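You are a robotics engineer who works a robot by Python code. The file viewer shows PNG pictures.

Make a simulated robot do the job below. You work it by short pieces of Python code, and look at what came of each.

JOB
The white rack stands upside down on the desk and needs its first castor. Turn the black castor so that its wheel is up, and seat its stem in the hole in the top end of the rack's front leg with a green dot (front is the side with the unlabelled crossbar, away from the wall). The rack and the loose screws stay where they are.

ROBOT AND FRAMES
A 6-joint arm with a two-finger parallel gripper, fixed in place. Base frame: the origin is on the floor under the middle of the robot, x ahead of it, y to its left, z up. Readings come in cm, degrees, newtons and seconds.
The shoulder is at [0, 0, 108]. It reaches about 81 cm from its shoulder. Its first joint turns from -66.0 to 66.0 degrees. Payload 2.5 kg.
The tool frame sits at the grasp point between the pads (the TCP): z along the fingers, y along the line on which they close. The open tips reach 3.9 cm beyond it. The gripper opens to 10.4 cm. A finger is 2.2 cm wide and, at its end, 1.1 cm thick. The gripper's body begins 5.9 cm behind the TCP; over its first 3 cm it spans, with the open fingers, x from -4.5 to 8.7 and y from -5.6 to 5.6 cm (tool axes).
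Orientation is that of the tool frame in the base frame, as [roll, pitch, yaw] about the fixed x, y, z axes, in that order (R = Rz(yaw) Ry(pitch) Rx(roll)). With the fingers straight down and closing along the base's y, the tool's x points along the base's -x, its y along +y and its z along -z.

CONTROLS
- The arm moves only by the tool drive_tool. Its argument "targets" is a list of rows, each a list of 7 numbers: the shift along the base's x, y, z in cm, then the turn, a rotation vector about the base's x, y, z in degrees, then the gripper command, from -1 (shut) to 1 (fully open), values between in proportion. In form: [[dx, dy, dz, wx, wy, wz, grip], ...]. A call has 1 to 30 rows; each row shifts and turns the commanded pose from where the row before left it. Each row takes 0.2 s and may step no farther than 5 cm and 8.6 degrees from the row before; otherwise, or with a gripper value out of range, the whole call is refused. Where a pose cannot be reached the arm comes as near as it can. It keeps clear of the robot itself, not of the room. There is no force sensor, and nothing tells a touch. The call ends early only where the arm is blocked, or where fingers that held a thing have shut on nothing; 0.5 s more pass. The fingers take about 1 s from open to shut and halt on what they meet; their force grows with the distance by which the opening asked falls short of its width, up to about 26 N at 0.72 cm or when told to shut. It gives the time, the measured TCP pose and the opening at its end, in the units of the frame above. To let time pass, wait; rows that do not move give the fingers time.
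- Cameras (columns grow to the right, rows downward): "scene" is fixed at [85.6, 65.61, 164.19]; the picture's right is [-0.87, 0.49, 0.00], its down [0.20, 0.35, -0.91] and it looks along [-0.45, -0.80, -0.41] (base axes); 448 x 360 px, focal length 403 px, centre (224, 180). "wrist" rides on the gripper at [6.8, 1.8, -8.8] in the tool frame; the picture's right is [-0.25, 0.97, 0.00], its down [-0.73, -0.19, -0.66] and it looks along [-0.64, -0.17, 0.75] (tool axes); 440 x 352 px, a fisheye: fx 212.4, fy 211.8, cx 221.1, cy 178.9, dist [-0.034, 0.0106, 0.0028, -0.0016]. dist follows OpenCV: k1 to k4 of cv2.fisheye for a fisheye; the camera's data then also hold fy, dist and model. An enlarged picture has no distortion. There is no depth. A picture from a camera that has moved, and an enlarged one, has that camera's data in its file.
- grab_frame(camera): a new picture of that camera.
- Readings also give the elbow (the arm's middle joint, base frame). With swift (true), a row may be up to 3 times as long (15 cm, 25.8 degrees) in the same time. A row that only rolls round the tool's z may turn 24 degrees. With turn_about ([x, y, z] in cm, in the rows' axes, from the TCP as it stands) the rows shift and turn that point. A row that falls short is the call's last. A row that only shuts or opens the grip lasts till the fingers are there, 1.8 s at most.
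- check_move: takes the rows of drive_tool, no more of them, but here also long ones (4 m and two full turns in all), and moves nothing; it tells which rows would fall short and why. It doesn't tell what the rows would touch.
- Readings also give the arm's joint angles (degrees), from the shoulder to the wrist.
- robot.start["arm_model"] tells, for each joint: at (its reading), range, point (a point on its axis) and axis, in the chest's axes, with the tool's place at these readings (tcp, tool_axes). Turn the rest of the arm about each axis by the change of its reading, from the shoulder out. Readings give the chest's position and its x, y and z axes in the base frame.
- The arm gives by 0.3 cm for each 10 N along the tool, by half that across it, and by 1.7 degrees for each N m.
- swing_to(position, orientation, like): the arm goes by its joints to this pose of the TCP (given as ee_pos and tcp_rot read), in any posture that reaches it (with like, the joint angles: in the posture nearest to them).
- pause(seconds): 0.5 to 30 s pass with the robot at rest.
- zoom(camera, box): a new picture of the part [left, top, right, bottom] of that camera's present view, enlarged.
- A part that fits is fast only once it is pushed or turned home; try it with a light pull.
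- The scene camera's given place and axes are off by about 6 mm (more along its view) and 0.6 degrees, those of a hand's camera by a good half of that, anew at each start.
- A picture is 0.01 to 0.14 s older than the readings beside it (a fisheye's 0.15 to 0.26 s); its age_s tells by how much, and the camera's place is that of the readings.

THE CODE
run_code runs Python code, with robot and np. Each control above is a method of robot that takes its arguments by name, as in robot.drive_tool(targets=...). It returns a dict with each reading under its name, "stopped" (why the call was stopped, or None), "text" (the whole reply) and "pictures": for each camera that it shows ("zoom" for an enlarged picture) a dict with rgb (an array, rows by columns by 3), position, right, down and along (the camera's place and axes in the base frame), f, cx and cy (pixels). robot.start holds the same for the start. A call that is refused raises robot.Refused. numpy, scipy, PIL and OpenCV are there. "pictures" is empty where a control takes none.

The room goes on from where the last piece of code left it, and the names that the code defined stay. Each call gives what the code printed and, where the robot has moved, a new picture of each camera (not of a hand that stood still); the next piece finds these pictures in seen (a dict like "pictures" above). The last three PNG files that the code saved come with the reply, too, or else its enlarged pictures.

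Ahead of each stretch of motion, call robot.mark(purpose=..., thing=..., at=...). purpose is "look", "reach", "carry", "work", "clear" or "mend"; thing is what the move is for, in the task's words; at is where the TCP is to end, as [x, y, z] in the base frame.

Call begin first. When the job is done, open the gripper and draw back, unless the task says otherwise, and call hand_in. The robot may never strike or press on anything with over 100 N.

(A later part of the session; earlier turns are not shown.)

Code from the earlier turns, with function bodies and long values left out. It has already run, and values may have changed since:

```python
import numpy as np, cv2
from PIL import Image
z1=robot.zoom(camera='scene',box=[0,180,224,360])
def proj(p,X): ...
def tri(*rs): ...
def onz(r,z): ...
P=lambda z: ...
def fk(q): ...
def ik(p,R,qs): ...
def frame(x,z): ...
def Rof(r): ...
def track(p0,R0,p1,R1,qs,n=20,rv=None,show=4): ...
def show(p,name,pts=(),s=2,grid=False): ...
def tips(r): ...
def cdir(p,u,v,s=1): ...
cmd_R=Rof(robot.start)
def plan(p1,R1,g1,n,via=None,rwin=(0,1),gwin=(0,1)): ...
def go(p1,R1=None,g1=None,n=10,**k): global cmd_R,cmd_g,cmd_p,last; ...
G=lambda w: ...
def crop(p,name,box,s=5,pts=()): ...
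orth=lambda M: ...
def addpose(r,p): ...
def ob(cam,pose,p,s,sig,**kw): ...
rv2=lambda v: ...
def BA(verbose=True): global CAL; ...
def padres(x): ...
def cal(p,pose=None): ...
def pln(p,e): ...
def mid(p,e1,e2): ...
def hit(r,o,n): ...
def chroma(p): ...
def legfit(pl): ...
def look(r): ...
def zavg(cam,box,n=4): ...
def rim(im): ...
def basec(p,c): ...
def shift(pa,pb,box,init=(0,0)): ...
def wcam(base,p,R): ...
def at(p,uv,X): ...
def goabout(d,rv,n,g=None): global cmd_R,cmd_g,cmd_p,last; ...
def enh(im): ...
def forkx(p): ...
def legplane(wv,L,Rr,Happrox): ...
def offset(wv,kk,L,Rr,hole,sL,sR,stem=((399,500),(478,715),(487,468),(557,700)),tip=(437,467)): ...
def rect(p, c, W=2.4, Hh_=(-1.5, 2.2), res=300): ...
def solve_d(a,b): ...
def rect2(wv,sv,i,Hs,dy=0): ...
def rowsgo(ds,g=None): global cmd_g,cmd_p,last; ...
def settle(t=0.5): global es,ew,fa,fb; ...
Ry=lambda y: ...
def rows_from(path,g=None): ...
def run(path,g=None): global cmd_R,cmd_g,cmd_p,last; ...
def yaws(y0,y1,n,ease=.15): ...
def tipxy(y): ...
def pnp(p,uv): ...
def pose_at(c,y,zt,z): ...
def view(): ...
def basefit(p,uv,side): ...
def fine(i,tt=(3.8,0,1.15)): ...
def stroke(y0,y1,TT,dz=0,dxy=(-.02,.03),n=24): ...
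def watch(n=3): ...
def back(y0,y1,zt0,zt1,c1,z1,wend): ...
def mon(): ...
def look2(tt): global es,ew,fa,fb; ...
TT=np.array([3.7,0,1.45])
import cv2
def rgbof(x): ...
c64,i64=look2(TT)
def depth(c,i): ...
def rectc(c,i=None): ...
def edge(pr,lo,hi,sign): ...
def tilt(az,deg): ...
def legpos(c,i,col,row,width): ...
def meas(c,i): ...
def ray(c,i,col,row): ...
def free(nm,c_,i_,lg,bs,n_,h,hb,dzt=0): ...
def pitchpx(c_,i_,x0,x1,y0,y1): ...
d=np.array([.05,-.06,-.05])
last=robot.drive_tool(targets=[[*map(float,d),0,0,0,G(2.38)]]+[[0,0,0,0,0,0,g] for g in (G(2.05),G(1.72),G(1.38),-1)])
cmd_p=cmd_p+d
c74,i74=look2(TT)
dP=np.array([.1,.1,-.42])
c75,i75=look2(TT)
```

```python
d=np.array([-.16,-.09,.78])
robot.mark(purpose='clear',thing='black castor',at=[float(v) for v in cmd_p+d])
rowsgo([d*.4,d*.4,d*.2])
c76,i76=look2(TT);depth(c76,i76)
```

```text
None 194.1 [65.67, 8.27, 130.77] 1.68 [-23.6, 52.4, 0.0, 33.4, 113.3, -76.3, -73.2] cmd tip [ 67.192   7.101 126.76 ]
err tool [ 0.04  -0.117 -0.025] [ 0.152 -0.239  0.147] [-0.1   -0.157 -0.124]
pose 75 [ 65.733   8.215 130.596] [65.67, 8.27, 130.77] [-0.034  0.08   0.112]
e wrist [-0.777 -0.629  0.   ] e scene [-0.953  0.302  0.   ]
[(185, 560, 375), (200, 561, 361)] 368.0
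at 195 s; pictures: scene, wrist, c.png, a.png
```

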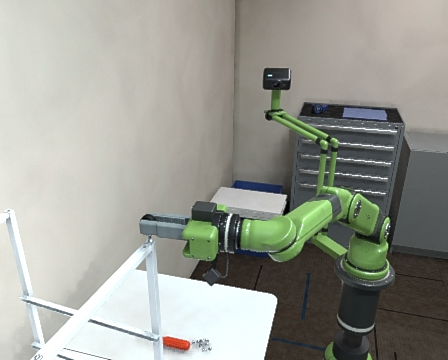

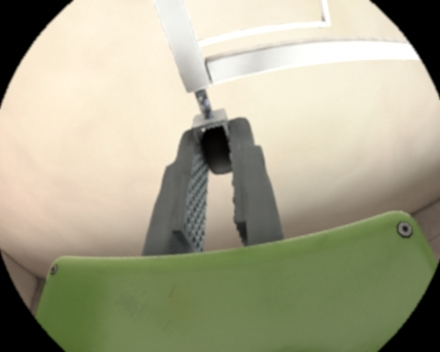

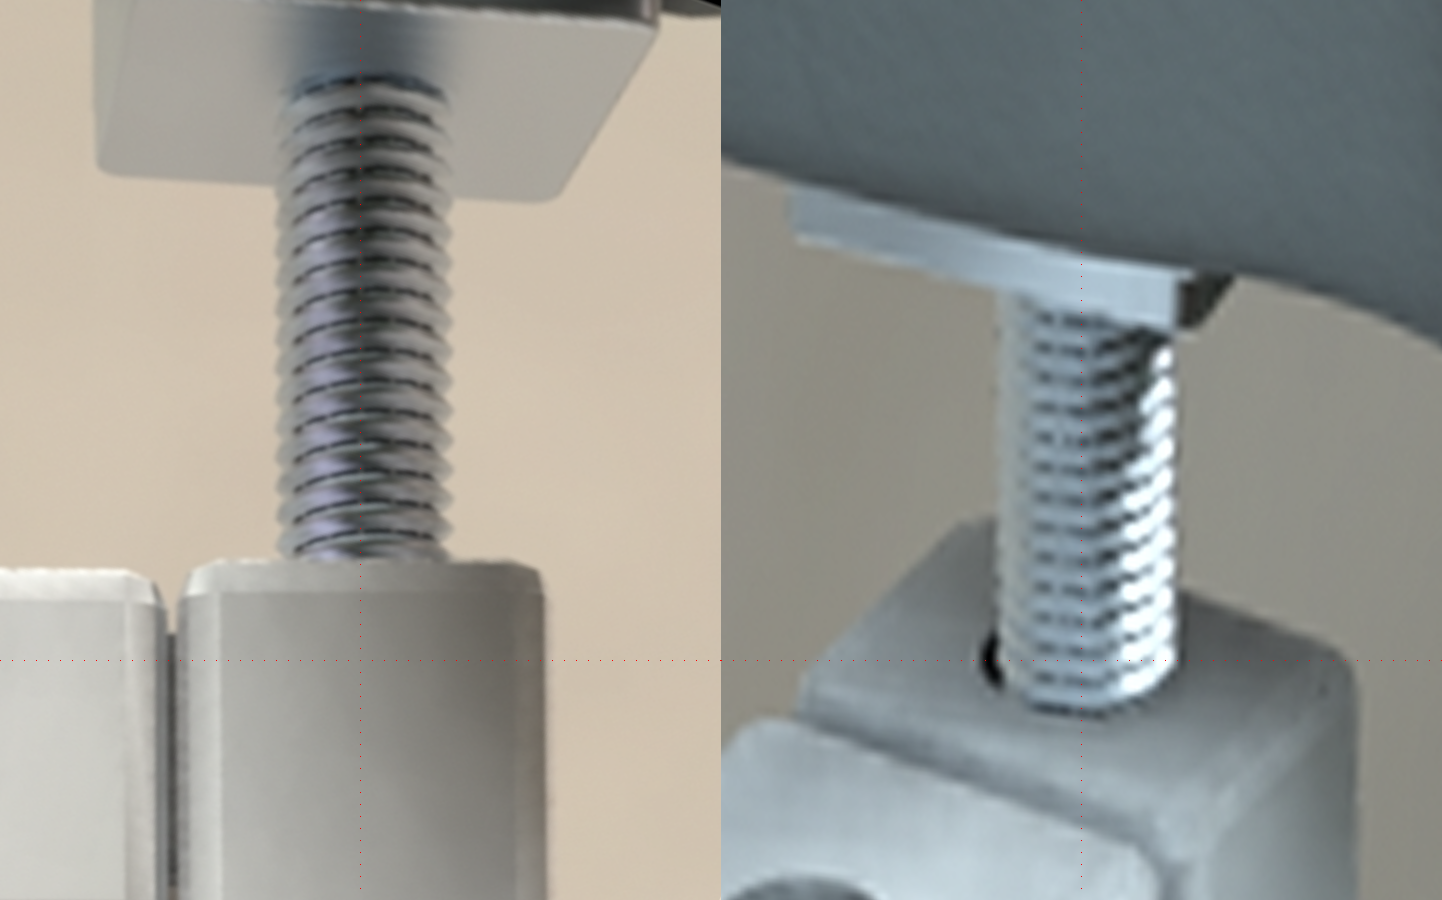

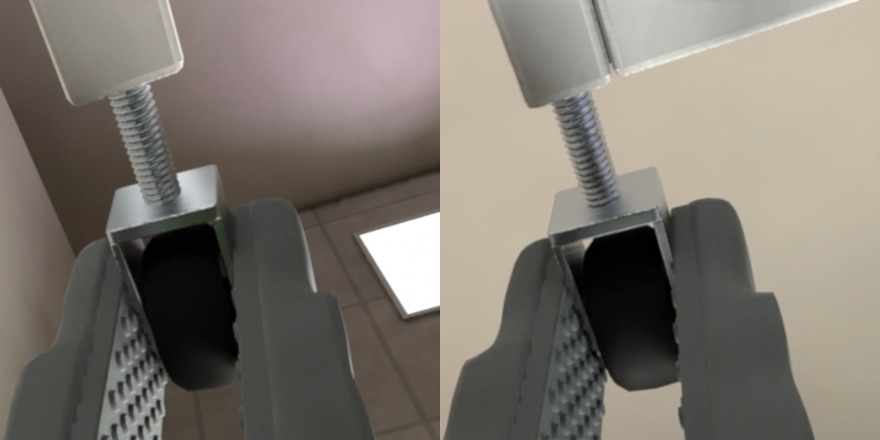

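```python
robot.mark(purpose='clear',thing='black castor',at=[float(v) for v in cmd_p])
last=robot.drive_tool(targets=[[0,0,0,0,0,0,G(w)] for w in (1.25,1.58,1.91,2.3,3.0)]);cmd_g=G(3.0);print(last['width'],last['ee_pos'])
c77,i77=look2(TT);depth(c77,i77)
s=np.cumsum([.3,.8,1.4,1.9,2.2,2.2,1.8,1.1,.3])
pathout=[(cmd_p-v*cmd_R[:,2]+np.array([0,0,.15*v]),cmd_R) for v in s]
print(robot.check_move(targets=rows_from(pathout,G(5)))['text'],pathout[-1][0])
```

```text
2.96 [65.68, 8.3, 130.74]
pose 76 [ 65.747   8.239 130.577] [65.68, 8.3, 130.74] [-0.052  0.077 -0.063]
e wrist [-0.776 -0.631  0.   ] e scene [-0.953  0.302  0.   ]
[(181, 555, 374), (195, 554, 359)] 366.5
every row is in reach [ 56.709  16.214 132.61 ]
at 197 s; pictures: scene, wrist, c.png, a.png
```

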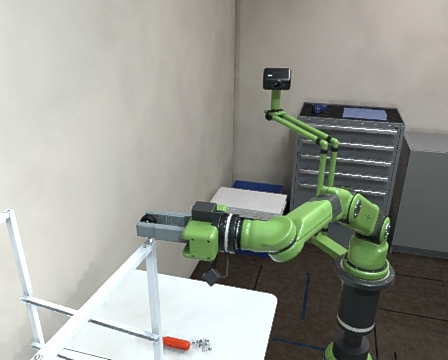

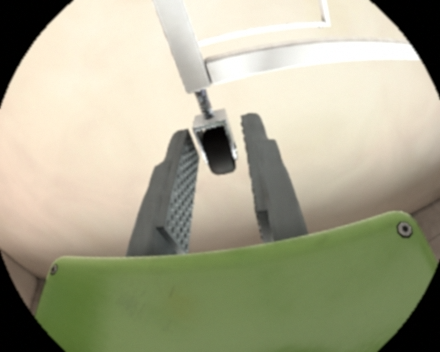

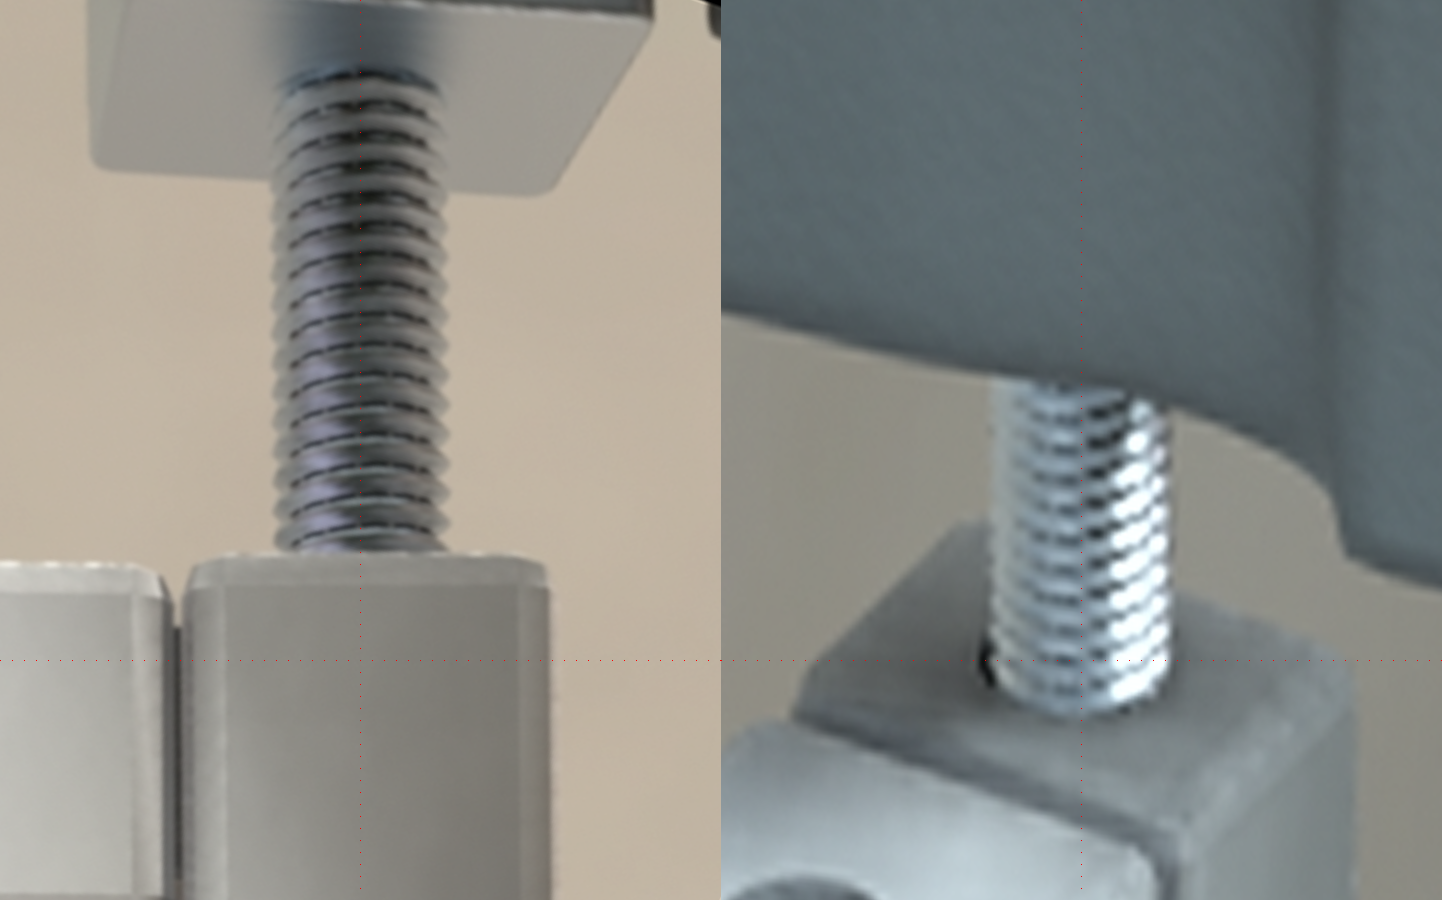

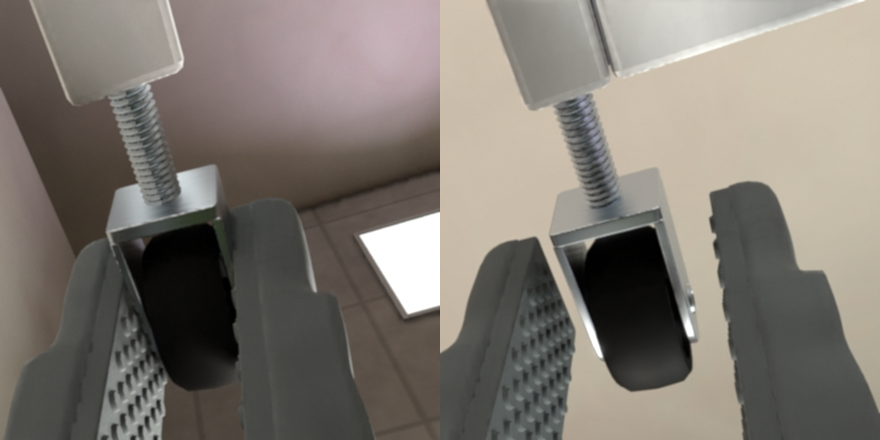

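```python
s=np.cumsum([.3,.8,1.5,2.2,2.7,2.7,2.3,1.6,.7,.2])
pathout=[(cmd_p-v*cmd_R[:,2]+np.array([0,0,.15*v]),cmd_R) for v in s]
robot.mark(purpose='clear',thing='black castor',at=[float(v) for v in pathout[-1][0]])
run(pathout,g=[min(1,G(w)) for w in np.linspace(4.2,10.4,len(s))])
robot.pause(seconds=3)
show(zavg('scene',[115,200,190,260],3),'a.png')
zz=zavg('scene',[0,180,224,360],3);Image.fromarray(cv2.resize(np.hstack([P(z1)['rgb'],zz['rgb']]),None,fx=1.7,fy=1.7,interpolation=cv2.INTER_CUBIC)).save('b.png')
show(zavg('wrist',[140,10,260,130],3),'c.png')
```

```text
None 199.6 [54.41, 18.05, 133.0] 10.38 [-39.3, 38.9, 0.0, 54.7, 118.5, -96.1, -57.4] cmd tip [ 55.871  16.942 129.01 ]
err tool [ 0.06  -0.123  0.06 ] [ 0.132 -0.195  0.173] [ 0.     0.013 -0.2  ]
at 203 s; pictures: scene, wrist, a.png, b.png, c.png
```

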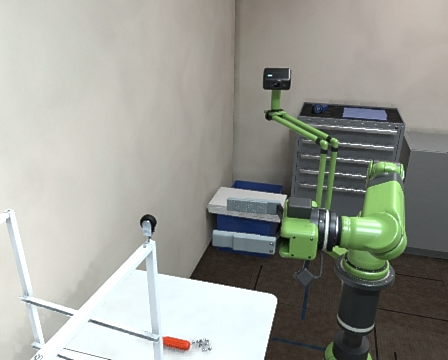

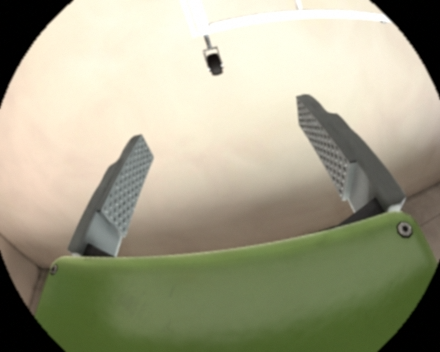

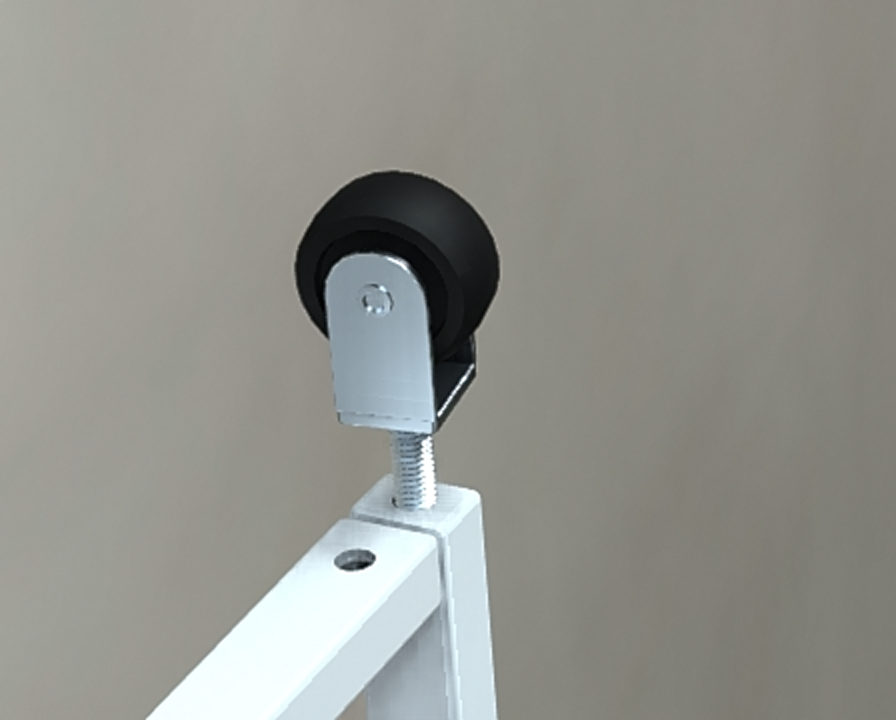

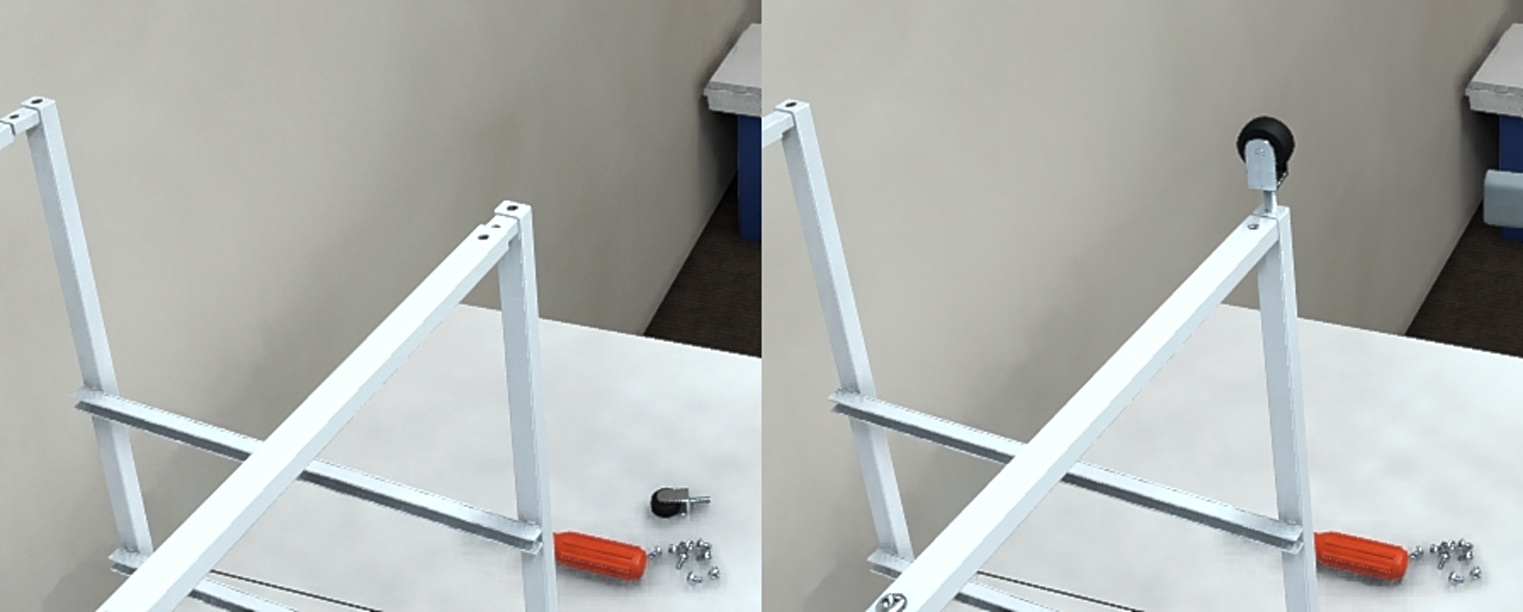

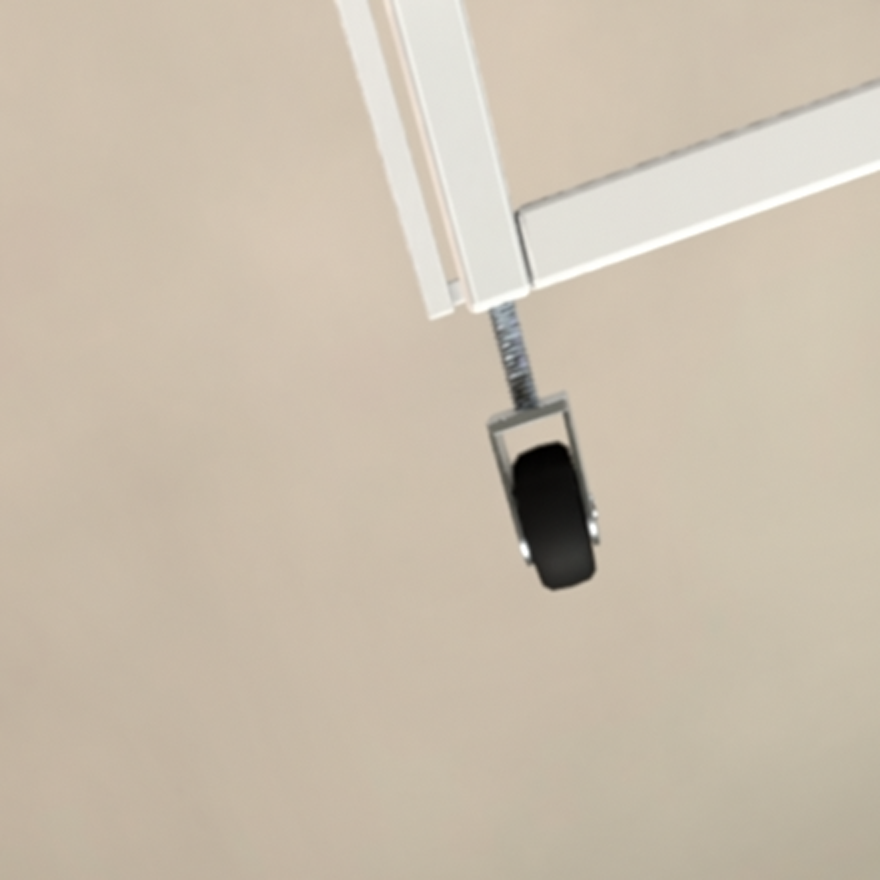

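Request:
hand_in()

```text
Handed in.
```

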